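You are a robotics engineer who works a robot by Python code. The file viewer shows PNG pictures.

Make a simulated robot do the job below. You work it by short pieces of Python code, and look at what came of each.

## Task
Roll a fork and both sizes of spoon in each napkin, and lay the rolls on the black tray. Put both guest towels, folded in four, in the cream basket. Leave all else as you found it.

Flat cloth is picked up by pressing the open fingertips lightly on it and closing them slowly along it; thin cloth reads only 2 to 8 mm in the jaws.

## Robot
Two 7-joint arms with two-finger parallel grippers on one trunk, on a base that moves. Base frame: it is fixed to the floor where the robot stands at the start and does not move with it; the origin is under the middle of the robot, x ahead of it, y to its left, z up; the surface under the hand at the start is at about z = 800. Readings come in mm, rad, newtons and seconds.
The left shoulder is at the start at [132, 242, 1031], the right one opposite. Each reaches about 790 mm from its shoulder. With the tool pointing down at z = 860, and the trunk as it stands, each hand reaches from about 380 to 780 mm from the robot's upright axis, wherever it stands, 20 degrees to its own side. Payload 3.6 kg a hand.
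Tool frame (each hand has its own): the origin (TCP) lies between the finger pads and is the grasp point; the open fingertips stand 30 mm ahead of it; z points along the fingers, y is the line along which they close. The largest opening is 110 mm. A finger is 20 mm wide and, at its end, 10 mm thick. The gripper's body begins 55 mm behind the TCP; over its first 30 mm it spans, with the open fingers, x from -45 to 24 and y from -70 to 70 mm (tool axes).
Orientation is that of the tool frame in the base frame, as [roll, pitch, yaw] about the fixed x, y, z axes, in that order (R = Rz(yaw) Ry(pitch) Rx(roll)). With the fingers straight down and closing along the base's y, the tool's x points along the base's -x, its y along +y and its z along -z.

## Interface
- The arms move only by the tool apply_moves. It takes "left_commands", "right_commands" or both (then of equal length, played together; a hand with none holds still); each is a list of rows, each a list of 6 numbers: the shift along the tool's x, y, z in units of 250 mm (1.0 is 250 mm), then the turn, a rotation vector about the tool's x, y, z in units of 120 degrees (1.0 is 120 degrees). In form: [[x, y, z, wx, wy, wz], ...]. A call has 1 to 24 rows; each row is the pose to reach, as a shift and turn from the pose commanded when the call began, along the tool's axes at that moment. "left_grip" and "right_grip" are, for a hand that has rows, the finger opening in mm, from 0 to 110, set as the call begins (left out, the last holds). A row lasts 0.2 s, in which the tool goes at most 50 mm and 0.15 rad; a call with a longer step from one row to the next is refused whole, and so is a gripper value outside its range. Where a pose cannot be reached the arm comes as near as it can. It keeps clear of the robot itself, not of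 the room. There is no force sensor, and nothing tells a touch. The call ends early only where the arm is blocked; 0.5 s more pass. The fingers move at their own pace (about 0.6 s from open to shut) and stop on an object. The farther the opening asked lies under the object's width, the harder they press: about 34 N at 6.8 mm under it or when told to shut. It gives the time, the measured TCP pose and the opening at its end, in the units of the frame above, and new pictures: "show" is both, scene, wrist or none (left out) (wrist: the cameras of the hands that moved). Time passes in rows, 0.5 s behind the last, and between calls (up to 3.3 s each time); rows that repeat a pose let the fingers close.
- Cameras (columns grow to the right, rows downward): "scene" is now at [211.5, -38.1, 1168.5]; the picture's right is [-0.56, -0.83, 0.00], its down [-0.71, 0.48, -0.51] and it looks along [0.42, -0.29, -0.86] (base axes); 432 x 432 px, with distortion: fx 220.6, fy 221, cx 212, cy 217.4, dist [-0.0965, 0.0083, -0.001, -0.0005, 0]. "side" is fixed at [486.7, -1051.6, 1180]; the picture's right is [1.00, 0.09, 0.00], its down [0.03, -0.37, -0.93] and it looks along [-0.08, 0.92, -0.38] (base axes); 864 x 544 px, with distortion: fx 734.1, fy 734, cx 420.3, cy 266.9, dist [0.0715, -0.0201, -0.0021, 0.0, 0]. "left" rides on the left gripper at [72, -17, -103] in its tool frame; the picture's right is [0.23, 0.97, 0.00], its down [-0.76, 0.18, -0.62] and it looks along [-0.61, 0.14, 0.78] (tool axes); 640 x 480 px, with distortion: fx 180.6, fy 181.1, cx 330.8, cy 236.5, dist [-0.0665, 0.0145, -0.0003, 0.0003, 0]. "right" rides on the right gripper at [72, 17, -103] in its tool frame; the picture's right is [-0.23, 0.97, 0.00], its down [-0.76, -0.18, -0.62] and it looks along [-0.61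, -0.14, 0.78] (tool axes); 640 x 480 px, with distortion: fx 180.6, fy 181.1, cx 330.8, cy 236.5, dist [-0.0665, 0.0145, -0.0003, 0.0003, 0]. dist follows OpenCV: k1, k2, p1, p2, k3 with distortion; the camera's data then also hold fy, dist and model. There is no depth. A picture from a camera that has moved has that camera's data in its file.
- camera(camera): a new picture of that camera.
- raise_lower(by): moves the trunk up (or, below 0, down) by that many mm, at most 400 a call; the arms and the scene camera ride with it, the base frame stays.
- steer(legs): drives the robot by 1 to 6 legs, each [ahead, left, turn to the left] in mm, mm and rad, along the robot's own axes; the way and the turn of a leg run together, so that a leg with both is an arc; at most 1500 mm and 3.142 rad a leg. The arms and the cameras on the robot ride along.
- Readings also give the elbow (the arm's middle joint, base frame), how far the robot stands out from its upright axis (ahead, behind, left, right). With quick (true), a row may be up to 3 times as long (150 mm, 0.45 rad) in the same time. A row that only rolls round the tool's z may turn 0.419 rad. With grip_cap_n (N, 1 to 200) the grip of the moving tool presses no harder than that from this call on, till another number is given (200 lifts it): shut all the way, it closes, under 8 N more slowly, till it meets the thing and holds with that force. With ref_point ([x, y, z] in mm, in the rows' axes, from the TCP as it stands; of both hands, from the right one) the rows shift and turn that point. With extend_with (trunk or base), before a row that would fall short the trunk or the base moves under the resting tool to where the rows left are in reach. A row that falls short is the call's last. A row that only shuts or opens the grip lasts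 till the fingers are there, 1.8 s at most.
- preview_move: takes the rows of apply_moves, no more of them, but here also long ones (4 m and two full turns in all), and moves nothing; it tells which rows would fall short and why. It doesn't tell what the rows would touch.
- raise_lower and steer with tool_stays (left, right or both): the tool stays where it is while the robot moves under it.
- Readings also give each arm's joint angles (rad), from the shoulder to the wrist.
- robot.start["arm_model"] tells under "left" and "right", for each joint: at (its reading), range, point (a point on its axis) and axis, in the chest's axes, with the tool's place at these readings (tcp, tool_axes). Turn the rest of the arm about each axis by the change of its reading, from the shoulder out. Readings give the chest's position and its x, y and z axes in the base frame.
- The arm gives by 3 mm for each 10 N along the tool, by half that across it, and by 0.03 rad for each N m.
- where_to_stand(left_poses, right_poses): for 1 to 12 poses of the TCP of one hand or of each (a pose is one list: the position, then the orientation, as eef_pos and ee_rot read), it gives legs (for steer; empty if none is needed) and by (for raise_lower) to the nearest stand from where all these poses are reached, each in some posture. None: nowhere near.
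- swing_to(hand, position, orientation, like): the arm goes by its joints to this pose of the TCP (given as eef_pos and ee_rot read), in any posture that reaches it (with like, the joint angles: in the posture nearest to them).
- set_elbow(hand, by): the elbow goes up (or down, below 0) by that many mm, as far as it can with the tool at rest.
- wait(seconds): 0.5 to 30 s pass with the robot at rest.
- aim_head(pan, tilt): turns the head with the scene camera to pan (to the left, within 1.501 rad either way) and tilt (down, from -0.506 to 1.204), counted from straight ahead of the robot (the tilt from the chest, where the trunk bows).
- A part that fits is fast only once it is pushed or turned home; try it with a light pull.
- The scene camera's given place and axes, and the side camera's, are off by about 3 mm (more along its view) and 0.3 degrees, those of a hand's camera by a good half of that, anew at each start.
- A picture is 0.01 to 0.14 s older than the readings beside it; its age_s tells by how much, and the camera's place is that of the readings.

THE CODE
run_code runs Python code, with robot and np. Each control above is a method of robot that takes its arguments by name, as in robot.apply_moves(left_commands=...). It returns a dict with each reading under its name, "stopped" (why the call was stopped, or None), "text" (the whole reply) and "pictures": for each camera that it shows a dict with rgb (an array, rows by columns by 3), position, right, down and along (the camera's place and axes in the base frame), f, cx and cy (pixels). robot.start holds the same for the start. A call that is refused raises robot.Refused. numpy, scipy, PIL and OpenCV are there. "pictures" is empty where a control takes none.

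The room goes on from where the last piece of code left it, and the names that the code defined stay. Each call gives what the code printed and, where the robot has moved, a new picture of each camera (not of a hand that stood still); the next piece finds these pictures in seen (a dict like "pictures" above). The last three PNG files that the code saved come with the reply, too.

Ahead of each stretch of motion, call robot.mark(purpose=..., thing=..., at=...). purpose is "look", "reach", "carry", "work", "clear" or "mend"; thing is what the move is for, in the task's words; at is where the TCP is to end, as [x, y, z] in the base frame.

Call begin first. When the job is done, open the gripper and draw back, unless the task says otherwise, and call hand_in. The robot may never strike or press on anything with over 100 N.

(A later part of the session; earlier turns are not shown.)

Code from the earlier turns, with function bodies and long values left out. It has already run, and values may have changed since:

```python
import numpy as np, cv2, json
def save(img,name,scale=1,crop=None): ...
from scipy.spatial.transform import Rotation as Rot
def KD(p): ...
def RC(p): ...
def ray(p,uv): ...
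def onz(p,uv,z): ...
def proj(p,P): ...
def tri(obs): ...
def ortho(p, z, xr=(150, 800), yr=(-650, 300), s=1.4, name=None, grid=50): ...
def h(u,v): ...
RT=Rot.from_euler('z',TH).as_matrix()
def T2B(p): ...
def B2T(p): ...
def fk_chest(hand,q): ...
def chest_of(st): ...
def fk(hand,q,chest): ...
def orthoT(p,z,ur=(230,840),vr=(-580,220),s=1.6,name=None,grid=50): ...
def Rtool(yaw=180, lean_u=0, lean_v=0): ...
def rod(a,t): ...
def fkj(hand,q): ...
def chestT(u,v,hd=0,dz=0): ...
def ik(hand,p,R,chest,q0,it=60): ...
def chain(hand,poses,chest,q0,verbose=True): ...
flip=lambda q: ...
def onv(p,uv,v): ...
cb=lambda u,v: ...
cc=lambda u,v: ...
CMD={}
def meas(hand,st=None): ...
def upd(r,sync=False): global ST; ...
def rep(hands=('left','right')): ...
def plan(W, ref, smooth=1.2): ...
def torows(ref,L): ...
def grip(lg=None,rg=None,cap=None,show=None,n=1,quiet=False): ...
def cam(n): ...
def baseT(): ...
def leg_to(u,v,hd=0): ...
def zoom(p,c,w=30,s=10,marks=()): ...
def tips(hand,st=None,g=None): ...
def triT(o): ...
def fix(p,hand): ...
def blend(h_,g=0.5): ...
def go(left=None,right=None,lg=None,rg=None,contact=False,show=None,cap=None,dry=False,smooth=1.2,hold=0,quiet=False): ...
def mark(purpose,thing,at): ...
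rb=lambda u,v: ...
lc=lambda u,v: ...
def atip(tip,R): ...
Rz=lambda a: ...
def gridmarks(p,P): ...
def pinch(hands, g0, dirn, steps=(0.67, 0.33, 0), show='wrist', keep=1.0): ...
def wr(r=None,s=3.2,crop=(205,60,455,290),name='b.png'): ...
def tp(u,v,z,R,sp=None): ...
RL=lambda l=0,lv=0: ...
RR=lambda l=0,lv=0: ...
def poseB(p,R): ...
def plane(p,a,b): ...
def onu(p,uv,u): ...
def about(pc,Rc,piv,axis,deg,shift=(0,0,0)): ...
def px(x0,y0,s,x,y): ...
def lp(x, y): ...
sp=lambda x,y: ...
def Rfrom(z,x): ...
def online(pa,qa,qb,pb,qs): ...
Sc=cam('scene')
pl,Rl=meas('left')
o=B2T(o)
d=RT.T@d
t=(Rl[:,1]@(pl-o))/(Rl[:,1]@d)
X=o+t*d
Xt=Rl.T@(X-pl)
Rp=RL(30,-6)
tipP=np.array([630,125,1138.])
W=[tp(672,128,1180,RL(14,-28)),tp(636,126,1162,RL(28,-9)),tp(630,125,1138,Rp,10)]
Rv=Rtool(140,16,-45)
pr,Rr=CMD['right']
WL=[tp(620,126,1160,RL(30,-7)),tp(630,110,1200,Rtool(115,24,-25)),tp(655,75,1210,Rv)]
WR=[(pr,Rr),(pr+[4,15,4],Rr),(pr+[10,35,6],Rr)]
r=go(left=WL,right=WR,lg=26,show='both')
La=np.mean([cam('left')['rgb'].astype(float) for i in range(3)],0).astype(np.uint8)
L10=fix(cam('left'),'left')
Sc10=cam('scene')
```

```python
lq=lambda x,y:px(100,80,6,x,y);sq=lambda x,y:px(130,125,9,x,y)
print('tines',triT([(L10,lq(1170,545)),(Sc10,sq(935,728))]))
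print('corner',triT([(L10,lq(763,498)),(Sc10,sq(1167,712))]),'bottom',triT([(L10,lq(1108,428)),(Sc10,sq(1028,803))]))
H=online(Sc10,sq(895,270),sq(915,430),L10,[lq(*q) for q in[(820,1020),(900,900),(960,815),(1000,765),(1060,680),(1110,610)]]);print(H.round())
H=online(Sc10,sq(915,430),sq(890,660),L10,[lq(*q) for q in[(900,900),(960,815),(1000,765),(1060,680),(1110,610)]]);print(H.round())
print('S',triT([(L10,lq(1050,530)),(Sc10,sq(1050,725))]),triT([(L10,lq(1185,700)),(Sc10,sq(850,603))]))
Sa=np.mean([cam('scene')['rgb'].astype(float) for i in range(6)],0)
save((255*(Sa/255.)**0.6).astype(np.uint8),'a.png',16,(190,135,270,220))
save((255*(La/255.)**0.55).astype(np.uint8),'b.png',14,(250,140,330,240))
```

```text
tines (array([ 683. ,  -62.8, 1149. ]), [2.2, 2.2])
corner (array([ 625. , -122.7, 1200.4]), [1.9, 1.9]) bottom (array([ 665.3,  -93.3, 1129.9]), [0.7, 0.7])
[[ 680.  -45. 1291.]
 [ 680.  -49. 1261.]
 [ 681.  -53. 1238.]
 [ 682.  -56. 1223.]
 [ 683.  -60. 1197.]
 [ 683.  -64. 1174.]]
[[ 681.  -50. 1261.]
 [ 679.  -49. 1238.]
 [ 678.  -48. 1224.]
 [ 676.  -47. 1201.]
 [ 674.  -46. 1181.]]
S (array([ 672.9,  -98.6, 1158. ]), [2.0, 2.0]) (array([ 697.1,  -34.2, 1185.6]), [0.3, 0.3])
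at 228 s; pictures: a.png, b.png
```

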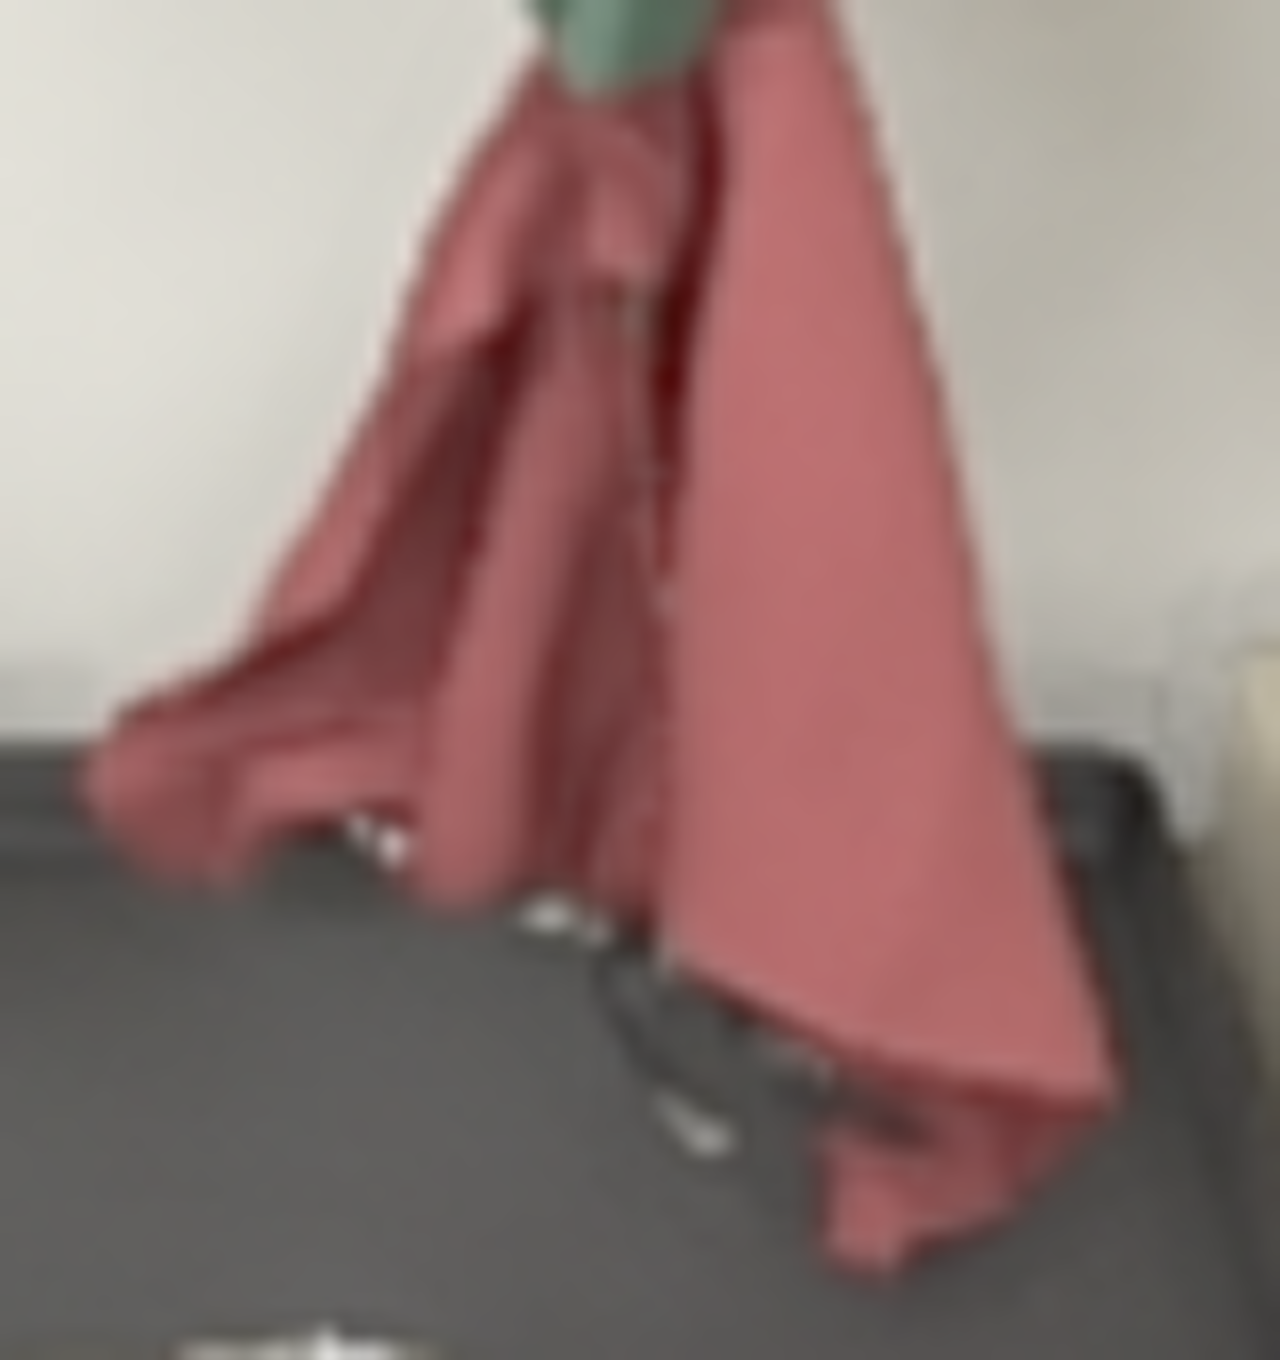

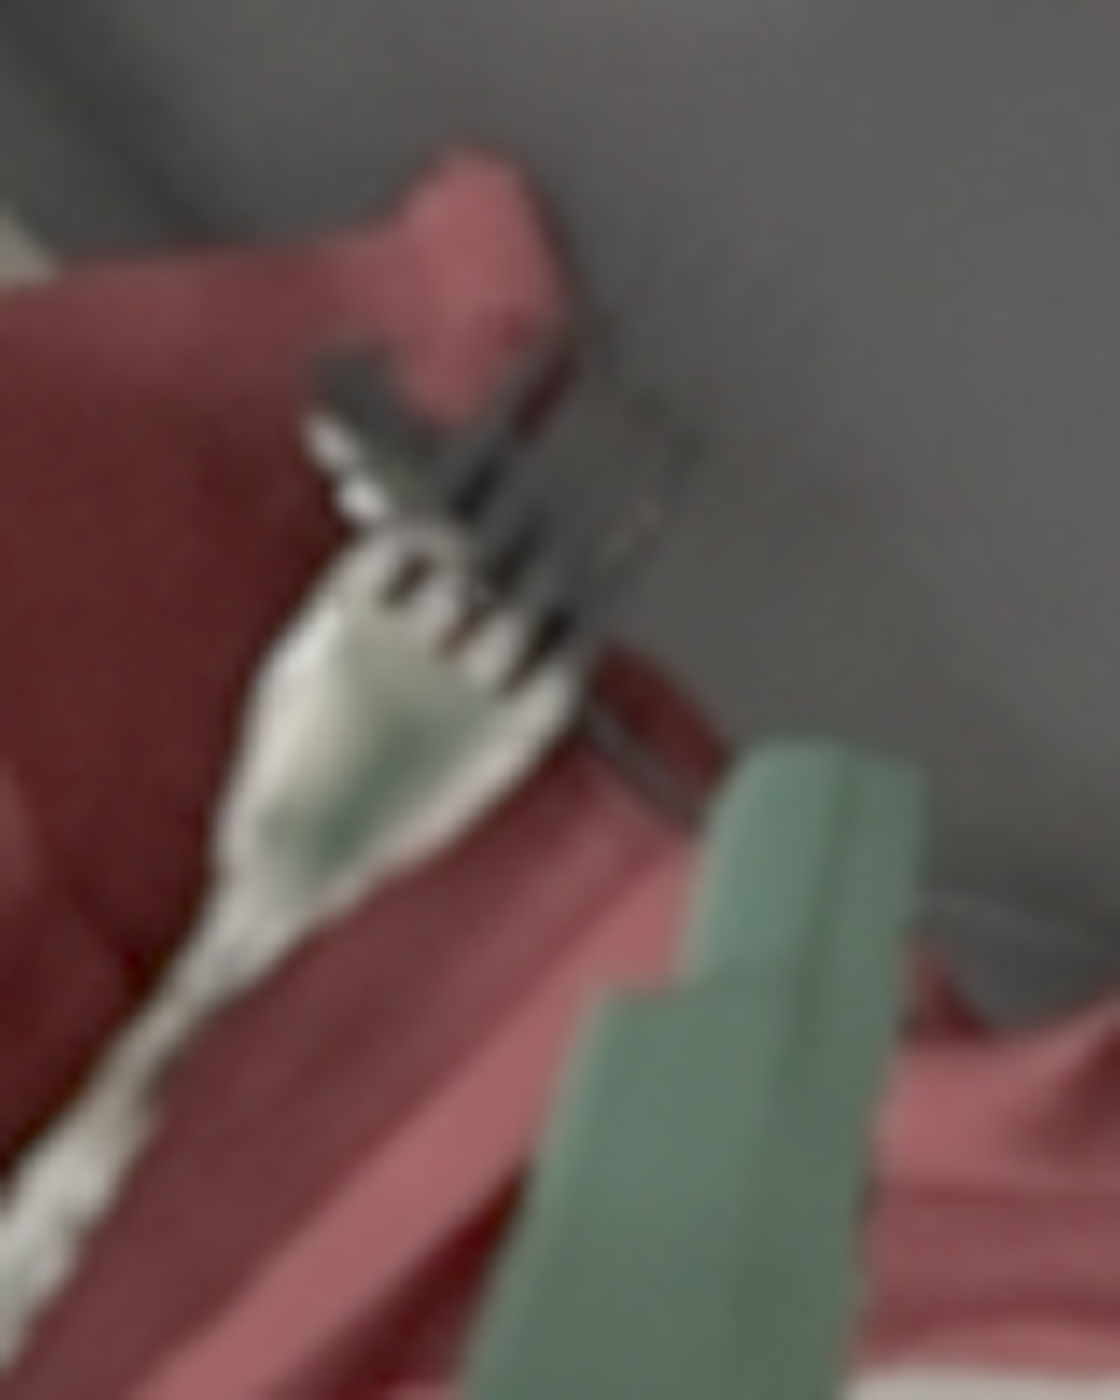

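```python
Rg=Rfrom((0.28,-0.83,-0.48),(0,0.5,-0.86));G=np.array([679,-51,1238.])
W=[(atip(G-Rg[:,2]*35,Rg),Rg)]
go(left=W,dry=True)
r=go(left=W,lg=22,show='both')
La=np.mean([cam('left')['rgb'].astype(float) for i in range(3)],0).astype(np.uint8)
L11=fix(cam('left'),'left');Sc11=cam('scene')
save((255*(La/255.)**0.7).astype(np.uint8),'a.png',6,(220,80,440,280));save(Sc11,'b.png',9,(130,125,285,235))
```

```text
8 rows; every row is in reach
left T [ 659.2    2.4 1268.8] d [-1.6 -0.6 -0.4] da 0.3 grip 22.0 q [ 1.3   0.39 -1.12  1.25  2.03 -1.   -0.55] elb [ 383.  336. 1309.]
at 230 s; pictures: scene, left, side, a.png, b.png
```

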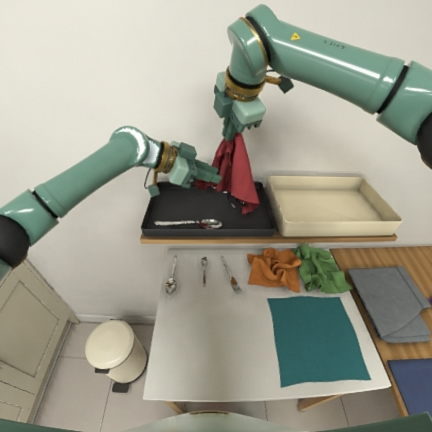

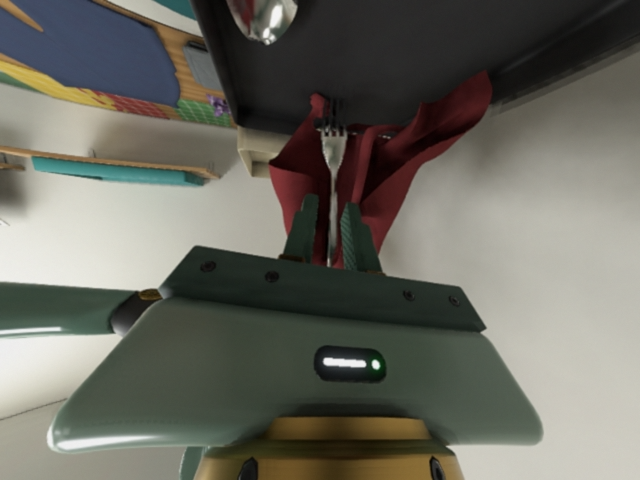

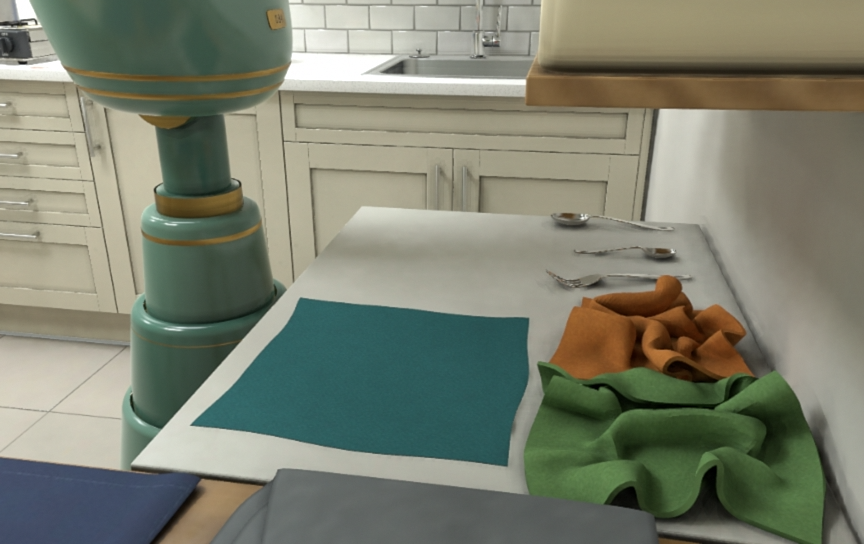

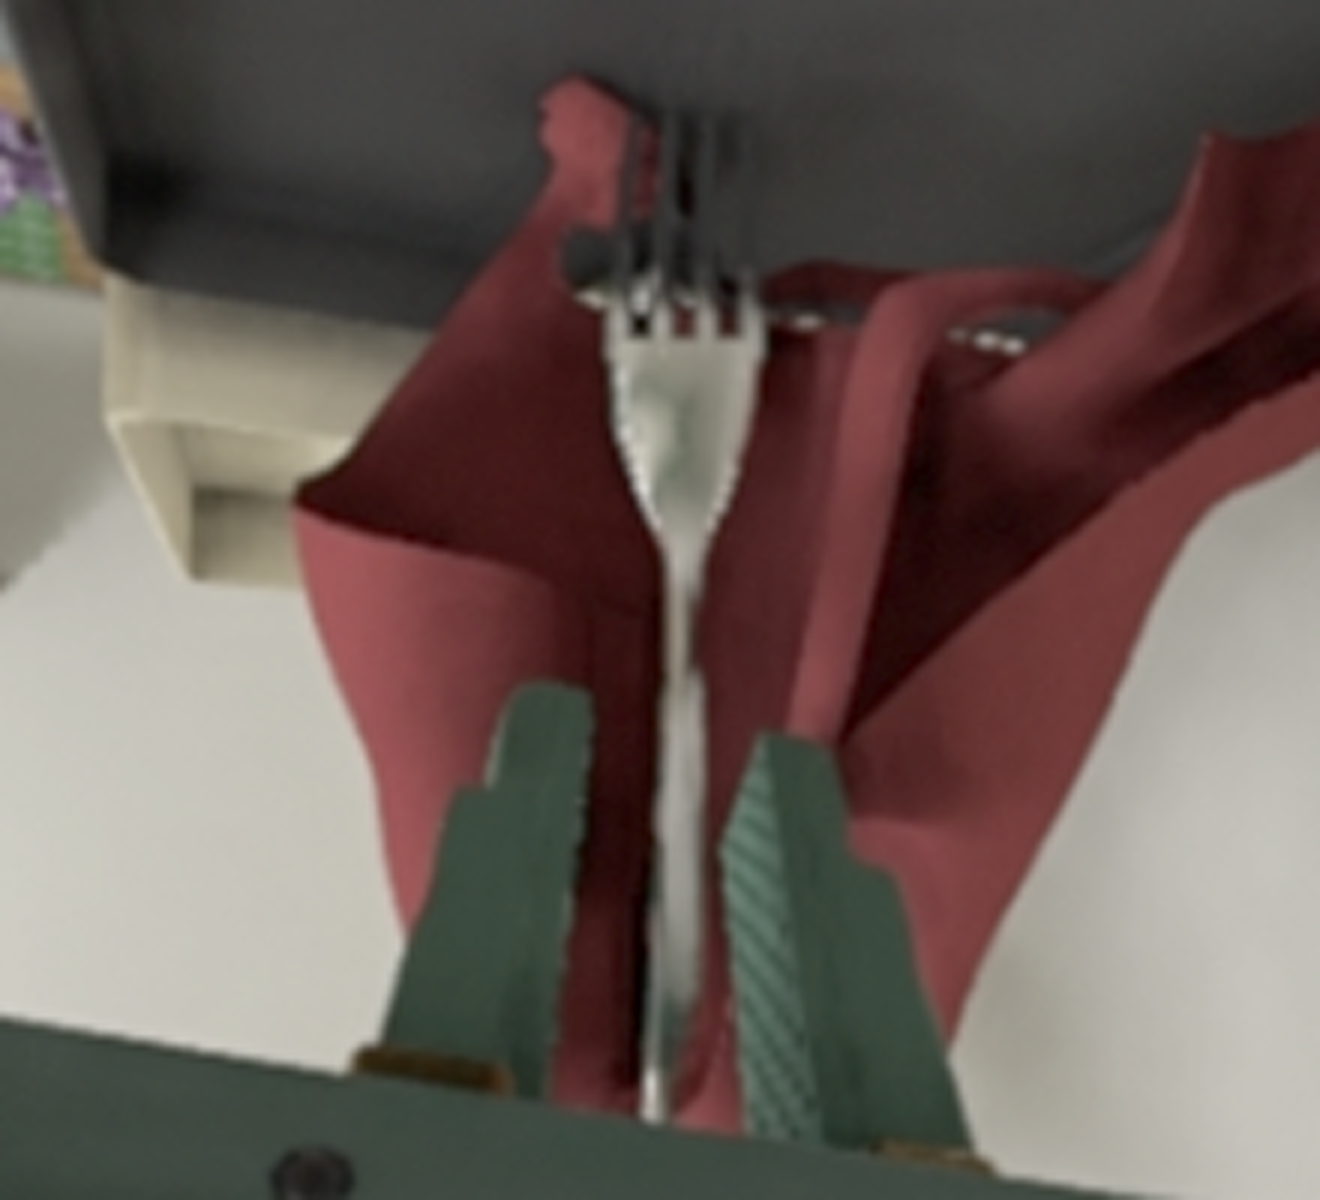

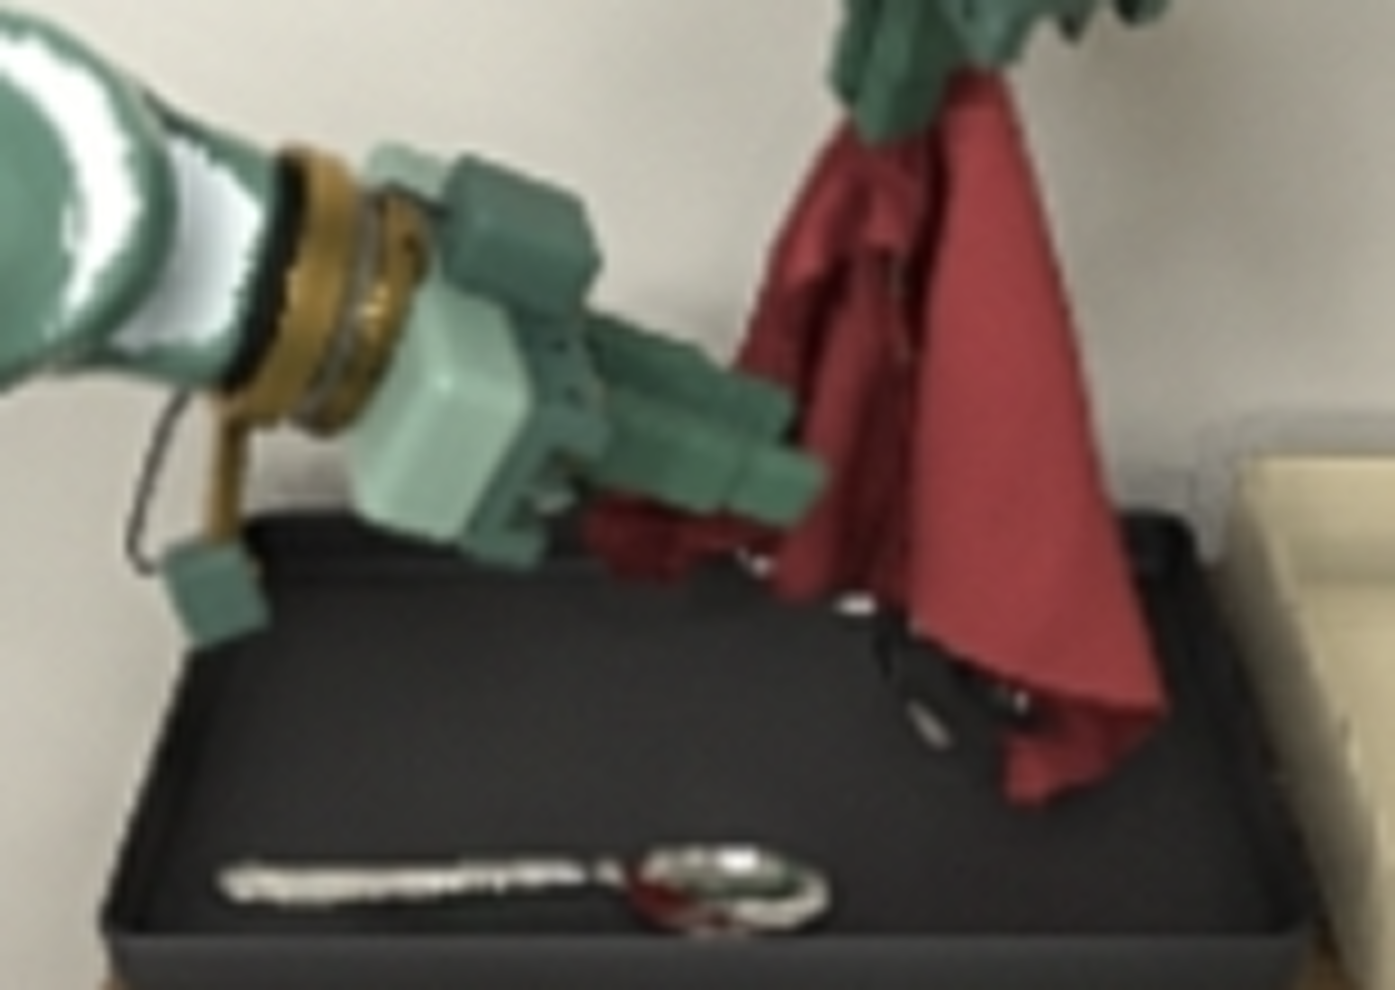

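```python
l2=lambda x,y:px(220,80,6,x,y)
pl,Rl=meas('left')
for a,b in[((1003,760),(685,545)),((1102,632),(685,335)),((1042,522),(575,255))]:
    X,e=triT([(L10,lq(*a)),(L11,l2(*b))]);print(X,e,(Rl.T@(X-pl)).round(1))
H=online(Sc11,sq(895,270),sq(915,430),L11,[l2(*q) for q in[(680,600),(680,750),(675,900),(660,1100)]]);print(H.round(),((H-pl)@Rl).round(1))
```

```text
[ 683.2  -57.3 1220. ] [1.3, 1.3] [12.4  1.6 79.8]
[ 683.   -60.4 1182.4] [1.6, 1.6] [ 43.3  -4.8 100.4]
[ 674.  -104.4 1156.9] [0.8, 0.8] [ 43.2 -27.7 146.7]
[[ 682.  -55. 1228.]
 [ 682.  -51. 1253.]
 [ 681.  -47. 1278.]
 [ 678.  -41. 1311.]] [[  6.5   2.5  73.7]
 [-13.    7.   58.4]
 [-32.3  10.7  42.8]
 [-58.1  14.1  21.7]]
at 230 s; pictures: none, as the robot has not moved
```

```python
Rg2=Rl@Rot.from_euler('z',-11,degrees=True).as_matrix()
G=pl+Rl@np.array([0,3.6,68.5])
go(left=[(atip(G+Rg2[:,2]*9,Rg2),Rg2,14)])
r=grip(lg=0,cap=15,n=2,show='both')
save(r['pictures']['left'],'a.png',6,(220,80,440,280));save(r['pictures']['scene'],'b.png',9,(130,125,285,235))
```

```text
left T [ 677.   -38.8 1249. ] d [ 1.  -2.7  2.5] da 0.4 grip 22.0 q [ 1.3   0.24 -1.14  1.06  2.04 -0.97 -0.46] elb [ 390.  289. 1307.]
left T [ 677.5  -39.  1249. ] d [ 1.5 -2.8  2.5] da 0.4 grip 6.5 q [ 1.3   0.24 -1.14  1.06  2.04 -0.96 -0.45] elb [ 395.  289. 1306.]
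at 233 s; pictures: scene, left, side, a.png, b.png
```

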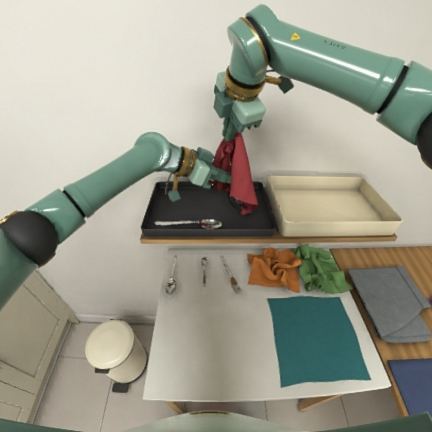

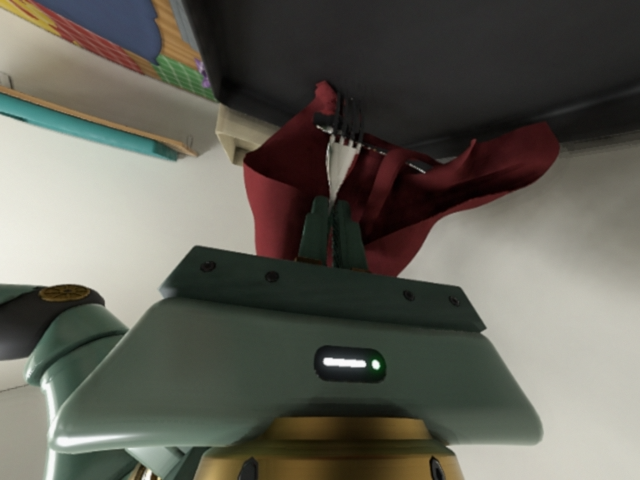

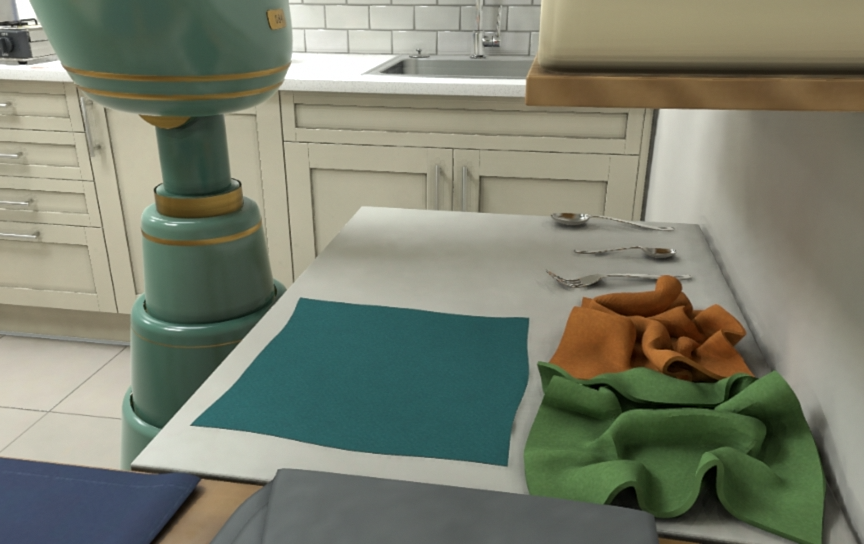

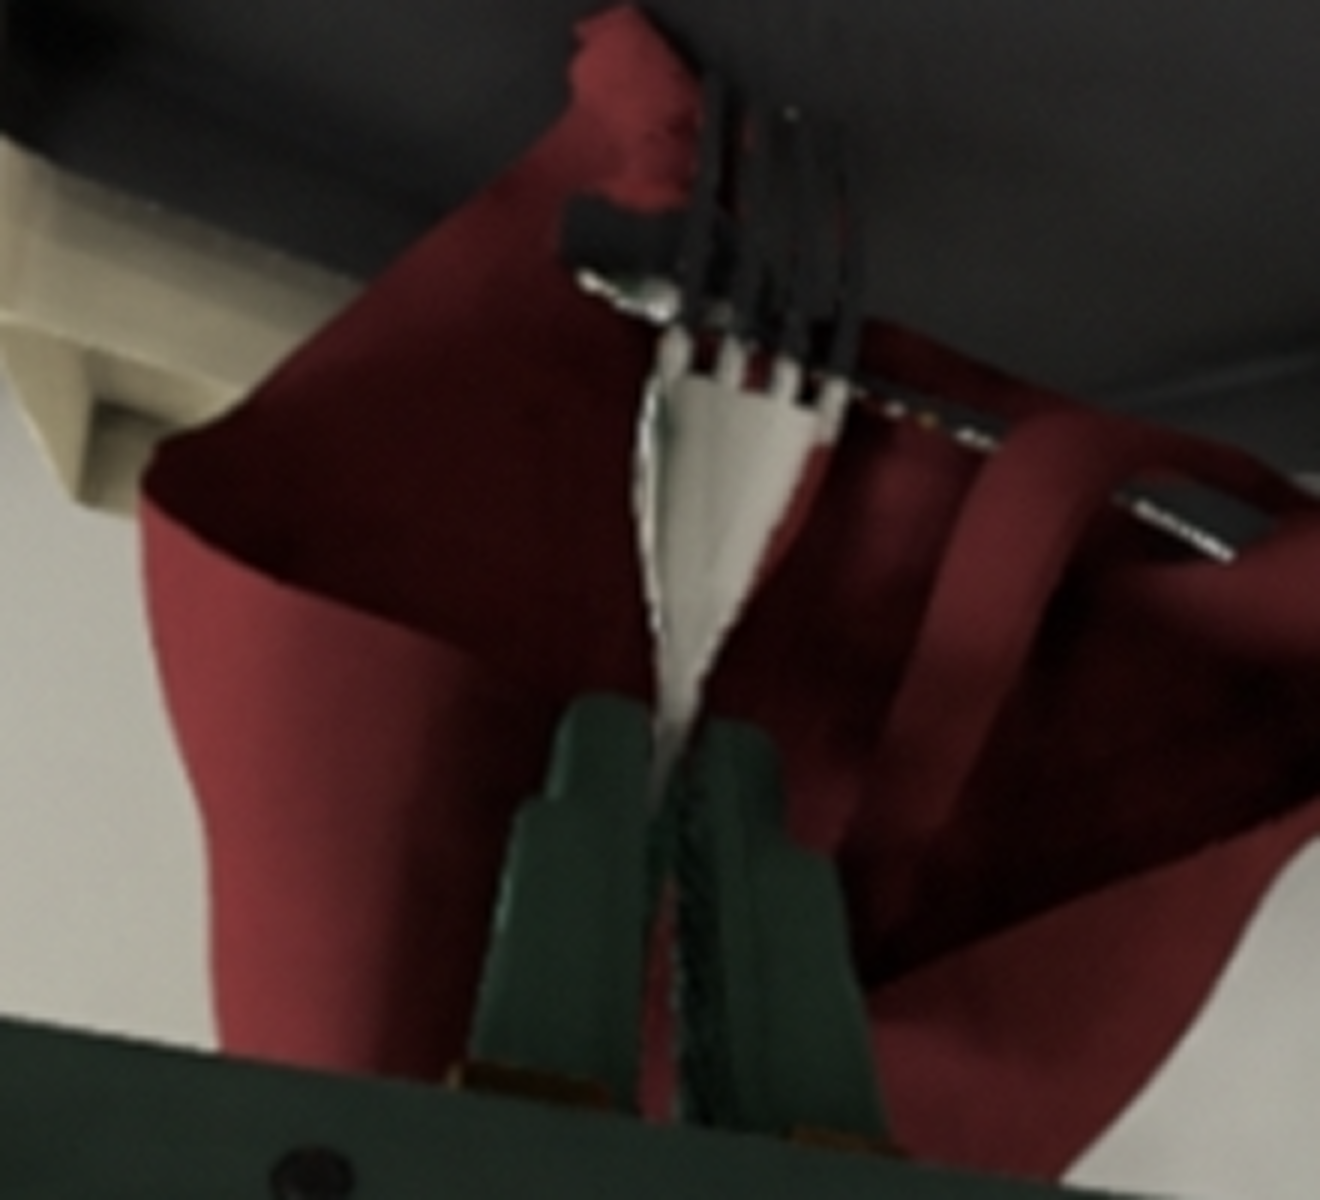

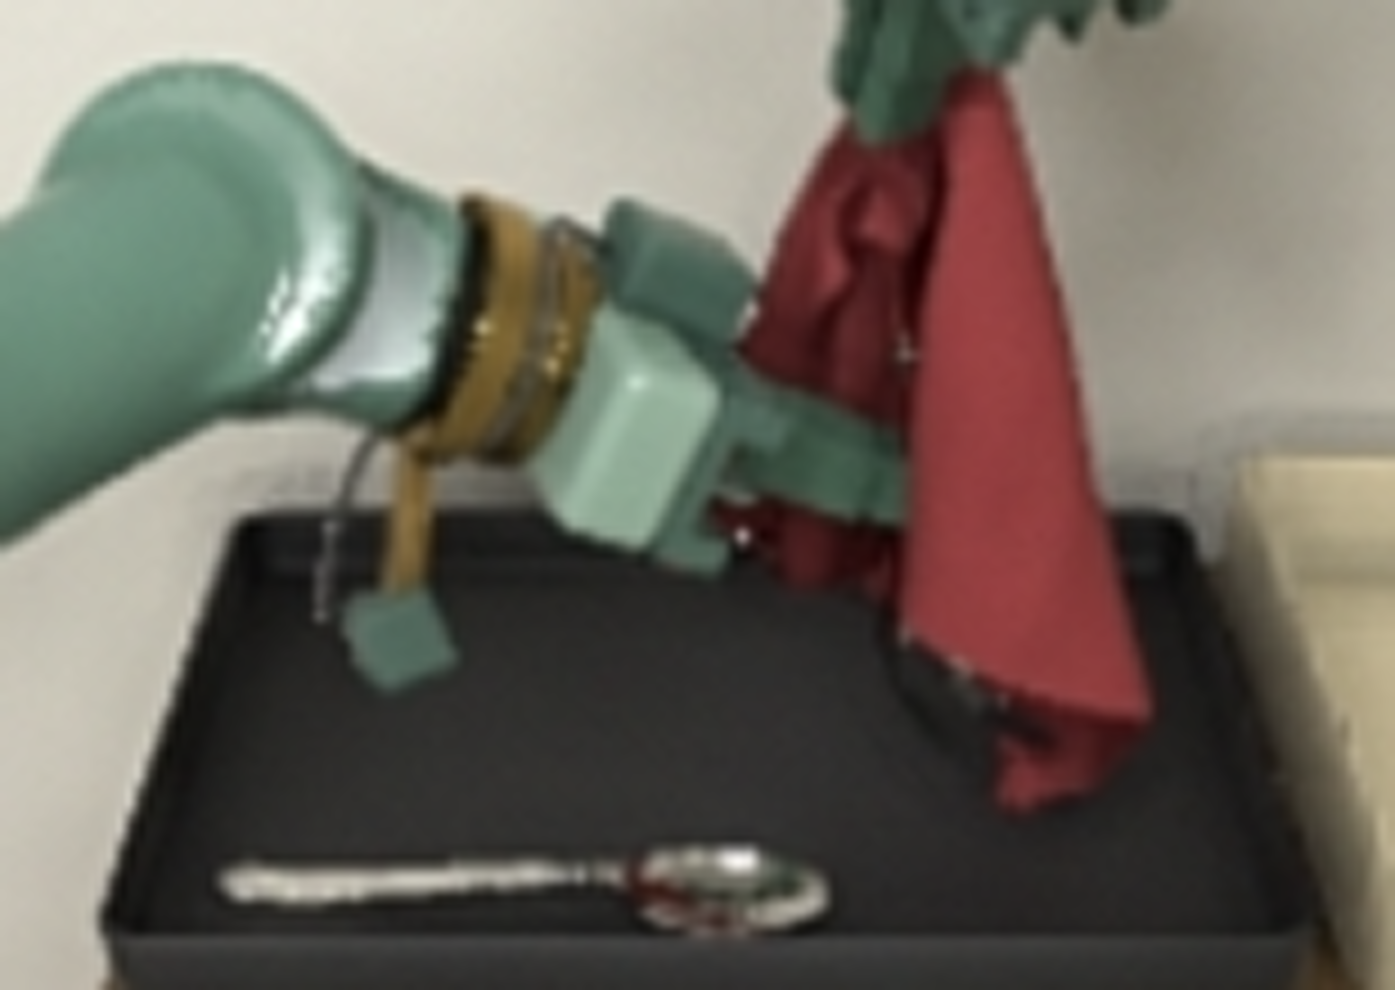

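```python
pc,Rc=CMD['left'];pr,Rr=CMD['right']
mark('mend','fork',pc+[-10,50,-10])
r=go(left=[(pc+[0,4,-12],Rc,6),(pc+[-6,25,-12],Rc,8),(pc+[-14,60,-6],Rc,12)],right=[(pr+[0,-2,22],Rr,8),(pr+[2,-12,32],Rr,8),(pr+[4,-22,22],Rr,8)],contact=True,show='both')
save(r['pictures']['left'],'a.png',5,(180,60,480,280));save(r['pictures']['scene'],'b.png',9,(130,110,285,235))
```

```text
left T [ 662.8   23.2 1241.6] d [ 0.8 -0.6  1.1] da 0.4 grip 6.5 q [ 1.24  0.42 -1.1   1.24  2.06 -1.   -0.44] elb [ 373.  348. 1296.]
right T [ 666.2  -68.7 1401.1] d [-0.8 -0.1 -0.6] da 0.5 grip 2.8 q [ 1.94  0.28 -1.55  1.17 -2.14  1.66  1.5 ] elb [ 385. -299. 1490.]
at 235 s; pictures: scene, right, left, side, a.png, b.png
```

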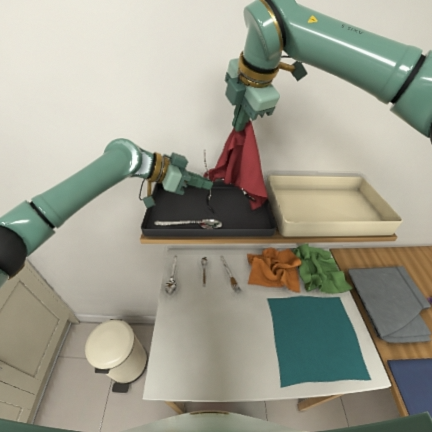

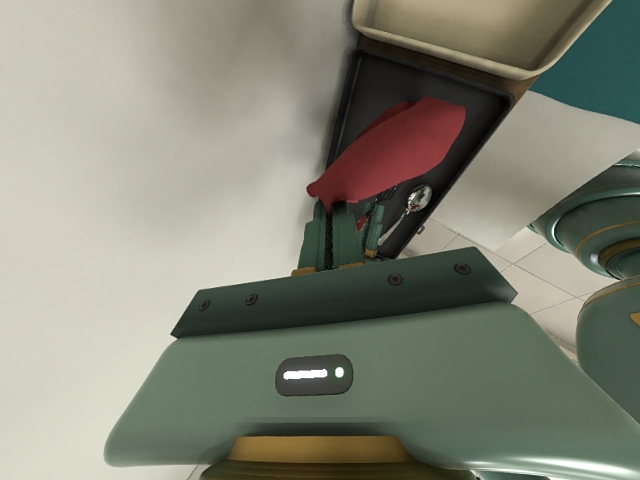

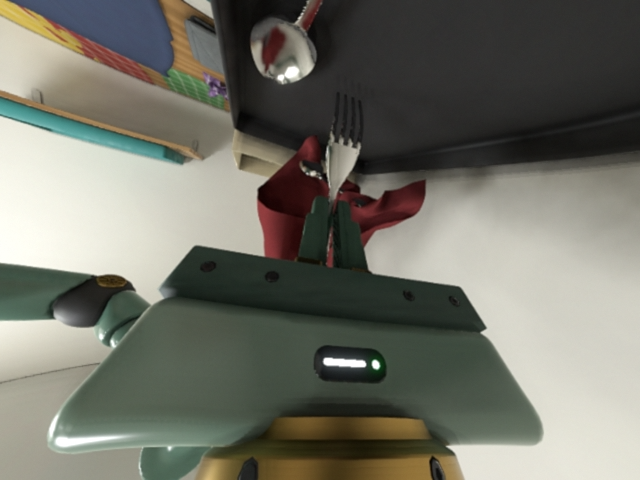

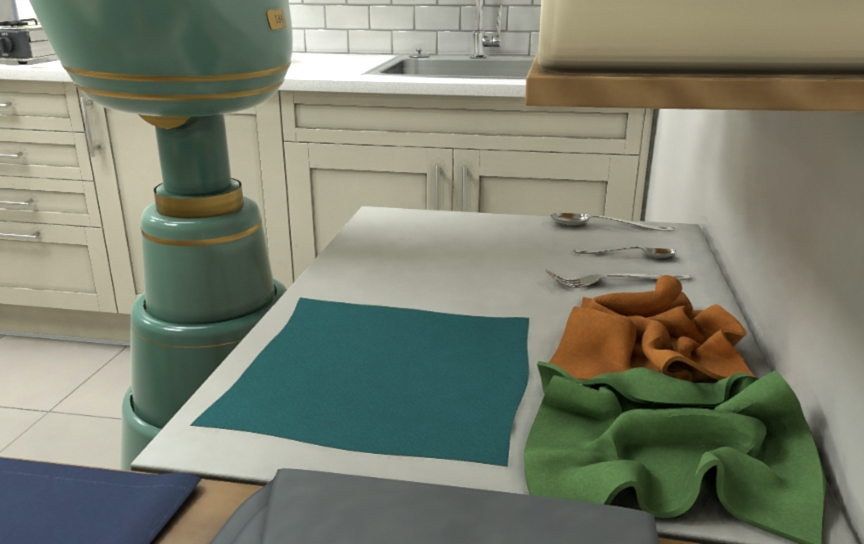

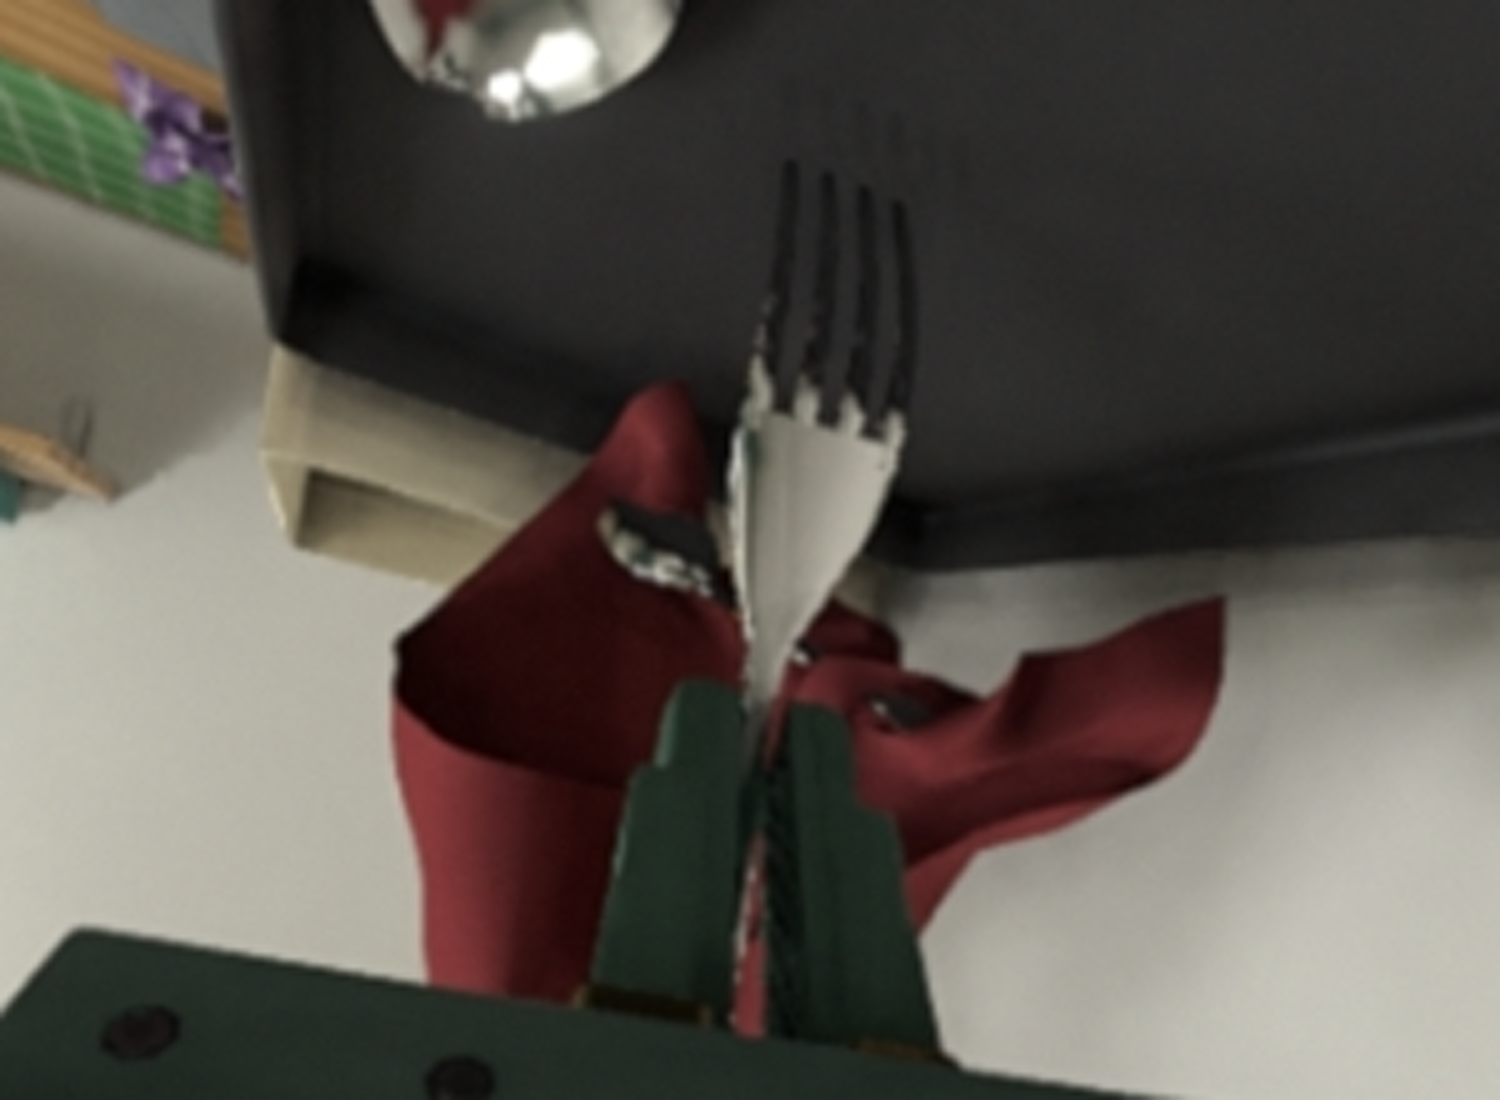

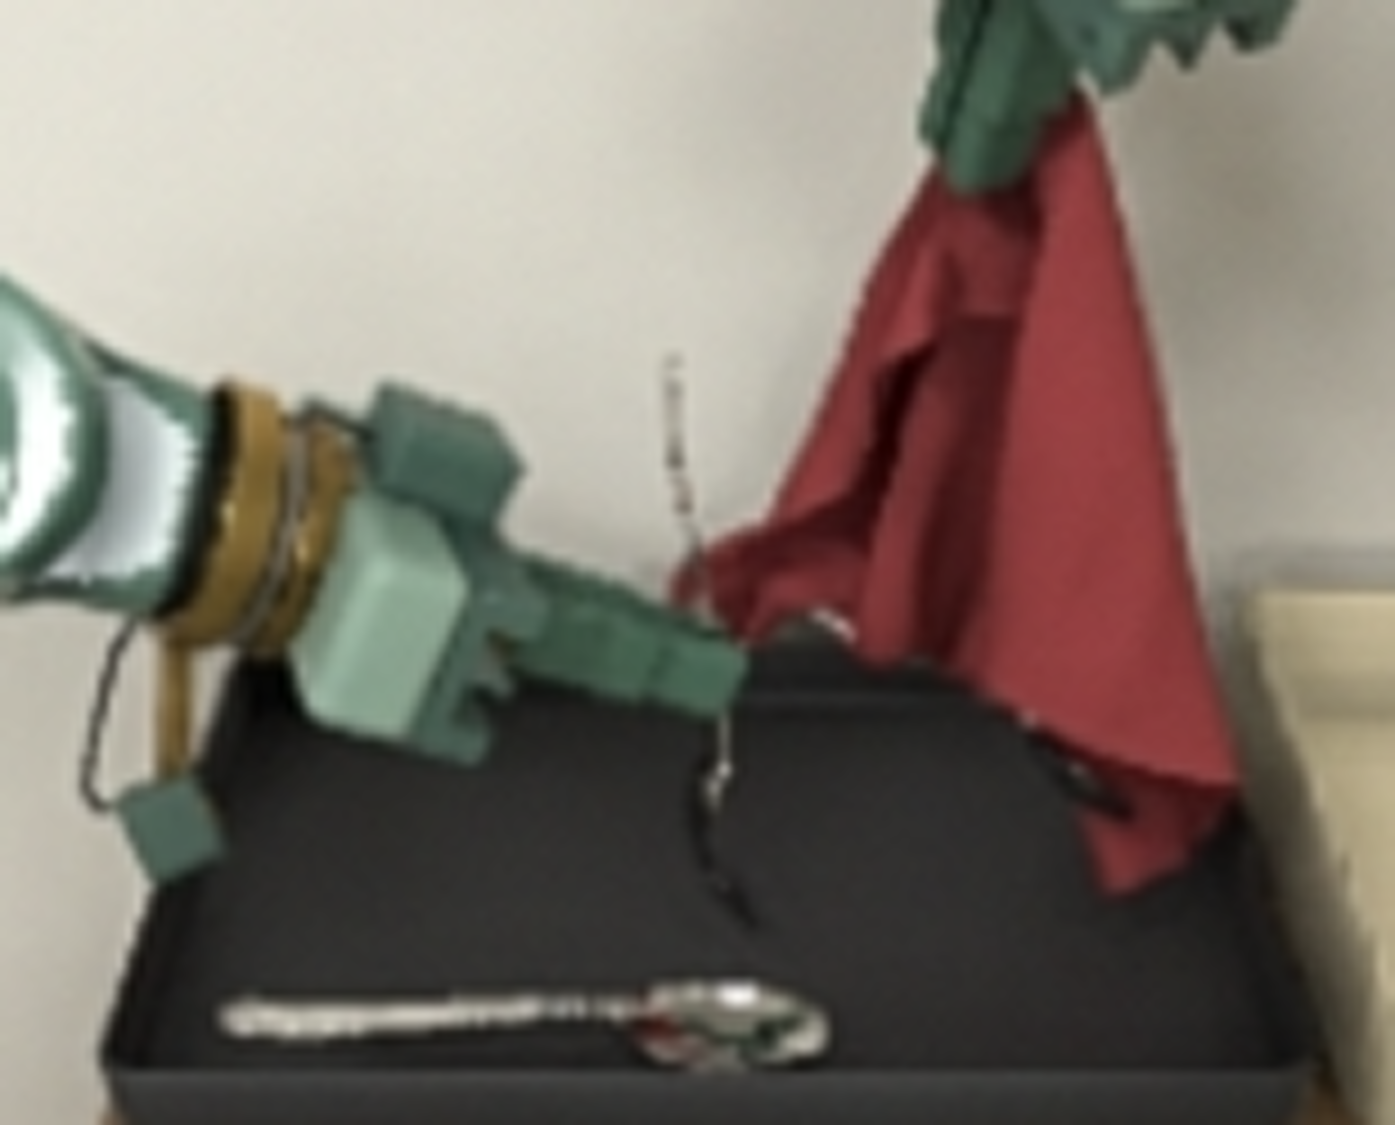

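```python
pr,Rr=CMD['right']
Rp=RL(10,4)
WL=[tp(668,30,1238,RL(12,-45)),tp(668,50,1215,RL(10,-15)),tp(668,52,1180,Rp),tp(668,50,1130,Rp,12)]
WR=[(pr+[4,-8,-4],Rr),(pr+[8,-16,-10],Rr),(pr+[10,-20,-14],Rr),(pr+[10,-20,-16],Rr)]
go(left=WL,right=WR,dry=True)
mark('mend','fork',WL[-1][0])
go(left=WL,right=WR)
r=grip(lg=20,n=2,show='both')
save(r['pictures']['left'],'a.png',5,(180,60,480,280));save(r['pictures']['scene'],'b.png',9,(130,110,285,235))
```

```text
15 rows; every row is in reach
left T [ 661.3   47.5 1160.1] d [-1.5 -0.4  0.6] da 0.3 grip 6.6 q [ 1.55  0.02 -1.62  0.8   1.91 -1.71 -0.25] elb [ 405.  220. 1369.]
right T [ 676.7  -89.1 1387.6] d [-0.3 -0.5  1.9] da 0.2 grip 2.8 q [ 1.91  0.32 -1.55  1.18 -2.15  1.62  1.5 ] elb [ 383. -313. 1480.]
left T [ 661.1   47.7 1160.2] d [-1.7 -0.3  0.7] da 0.4 grip 20.6 q [ 1.55  0.02 -1.62  0.8   1.91 -1.71 -0.26] elb [ 405.  220. 1369.]
at 240 s; pictures: scene, right, left, side, a.png, b.png
```

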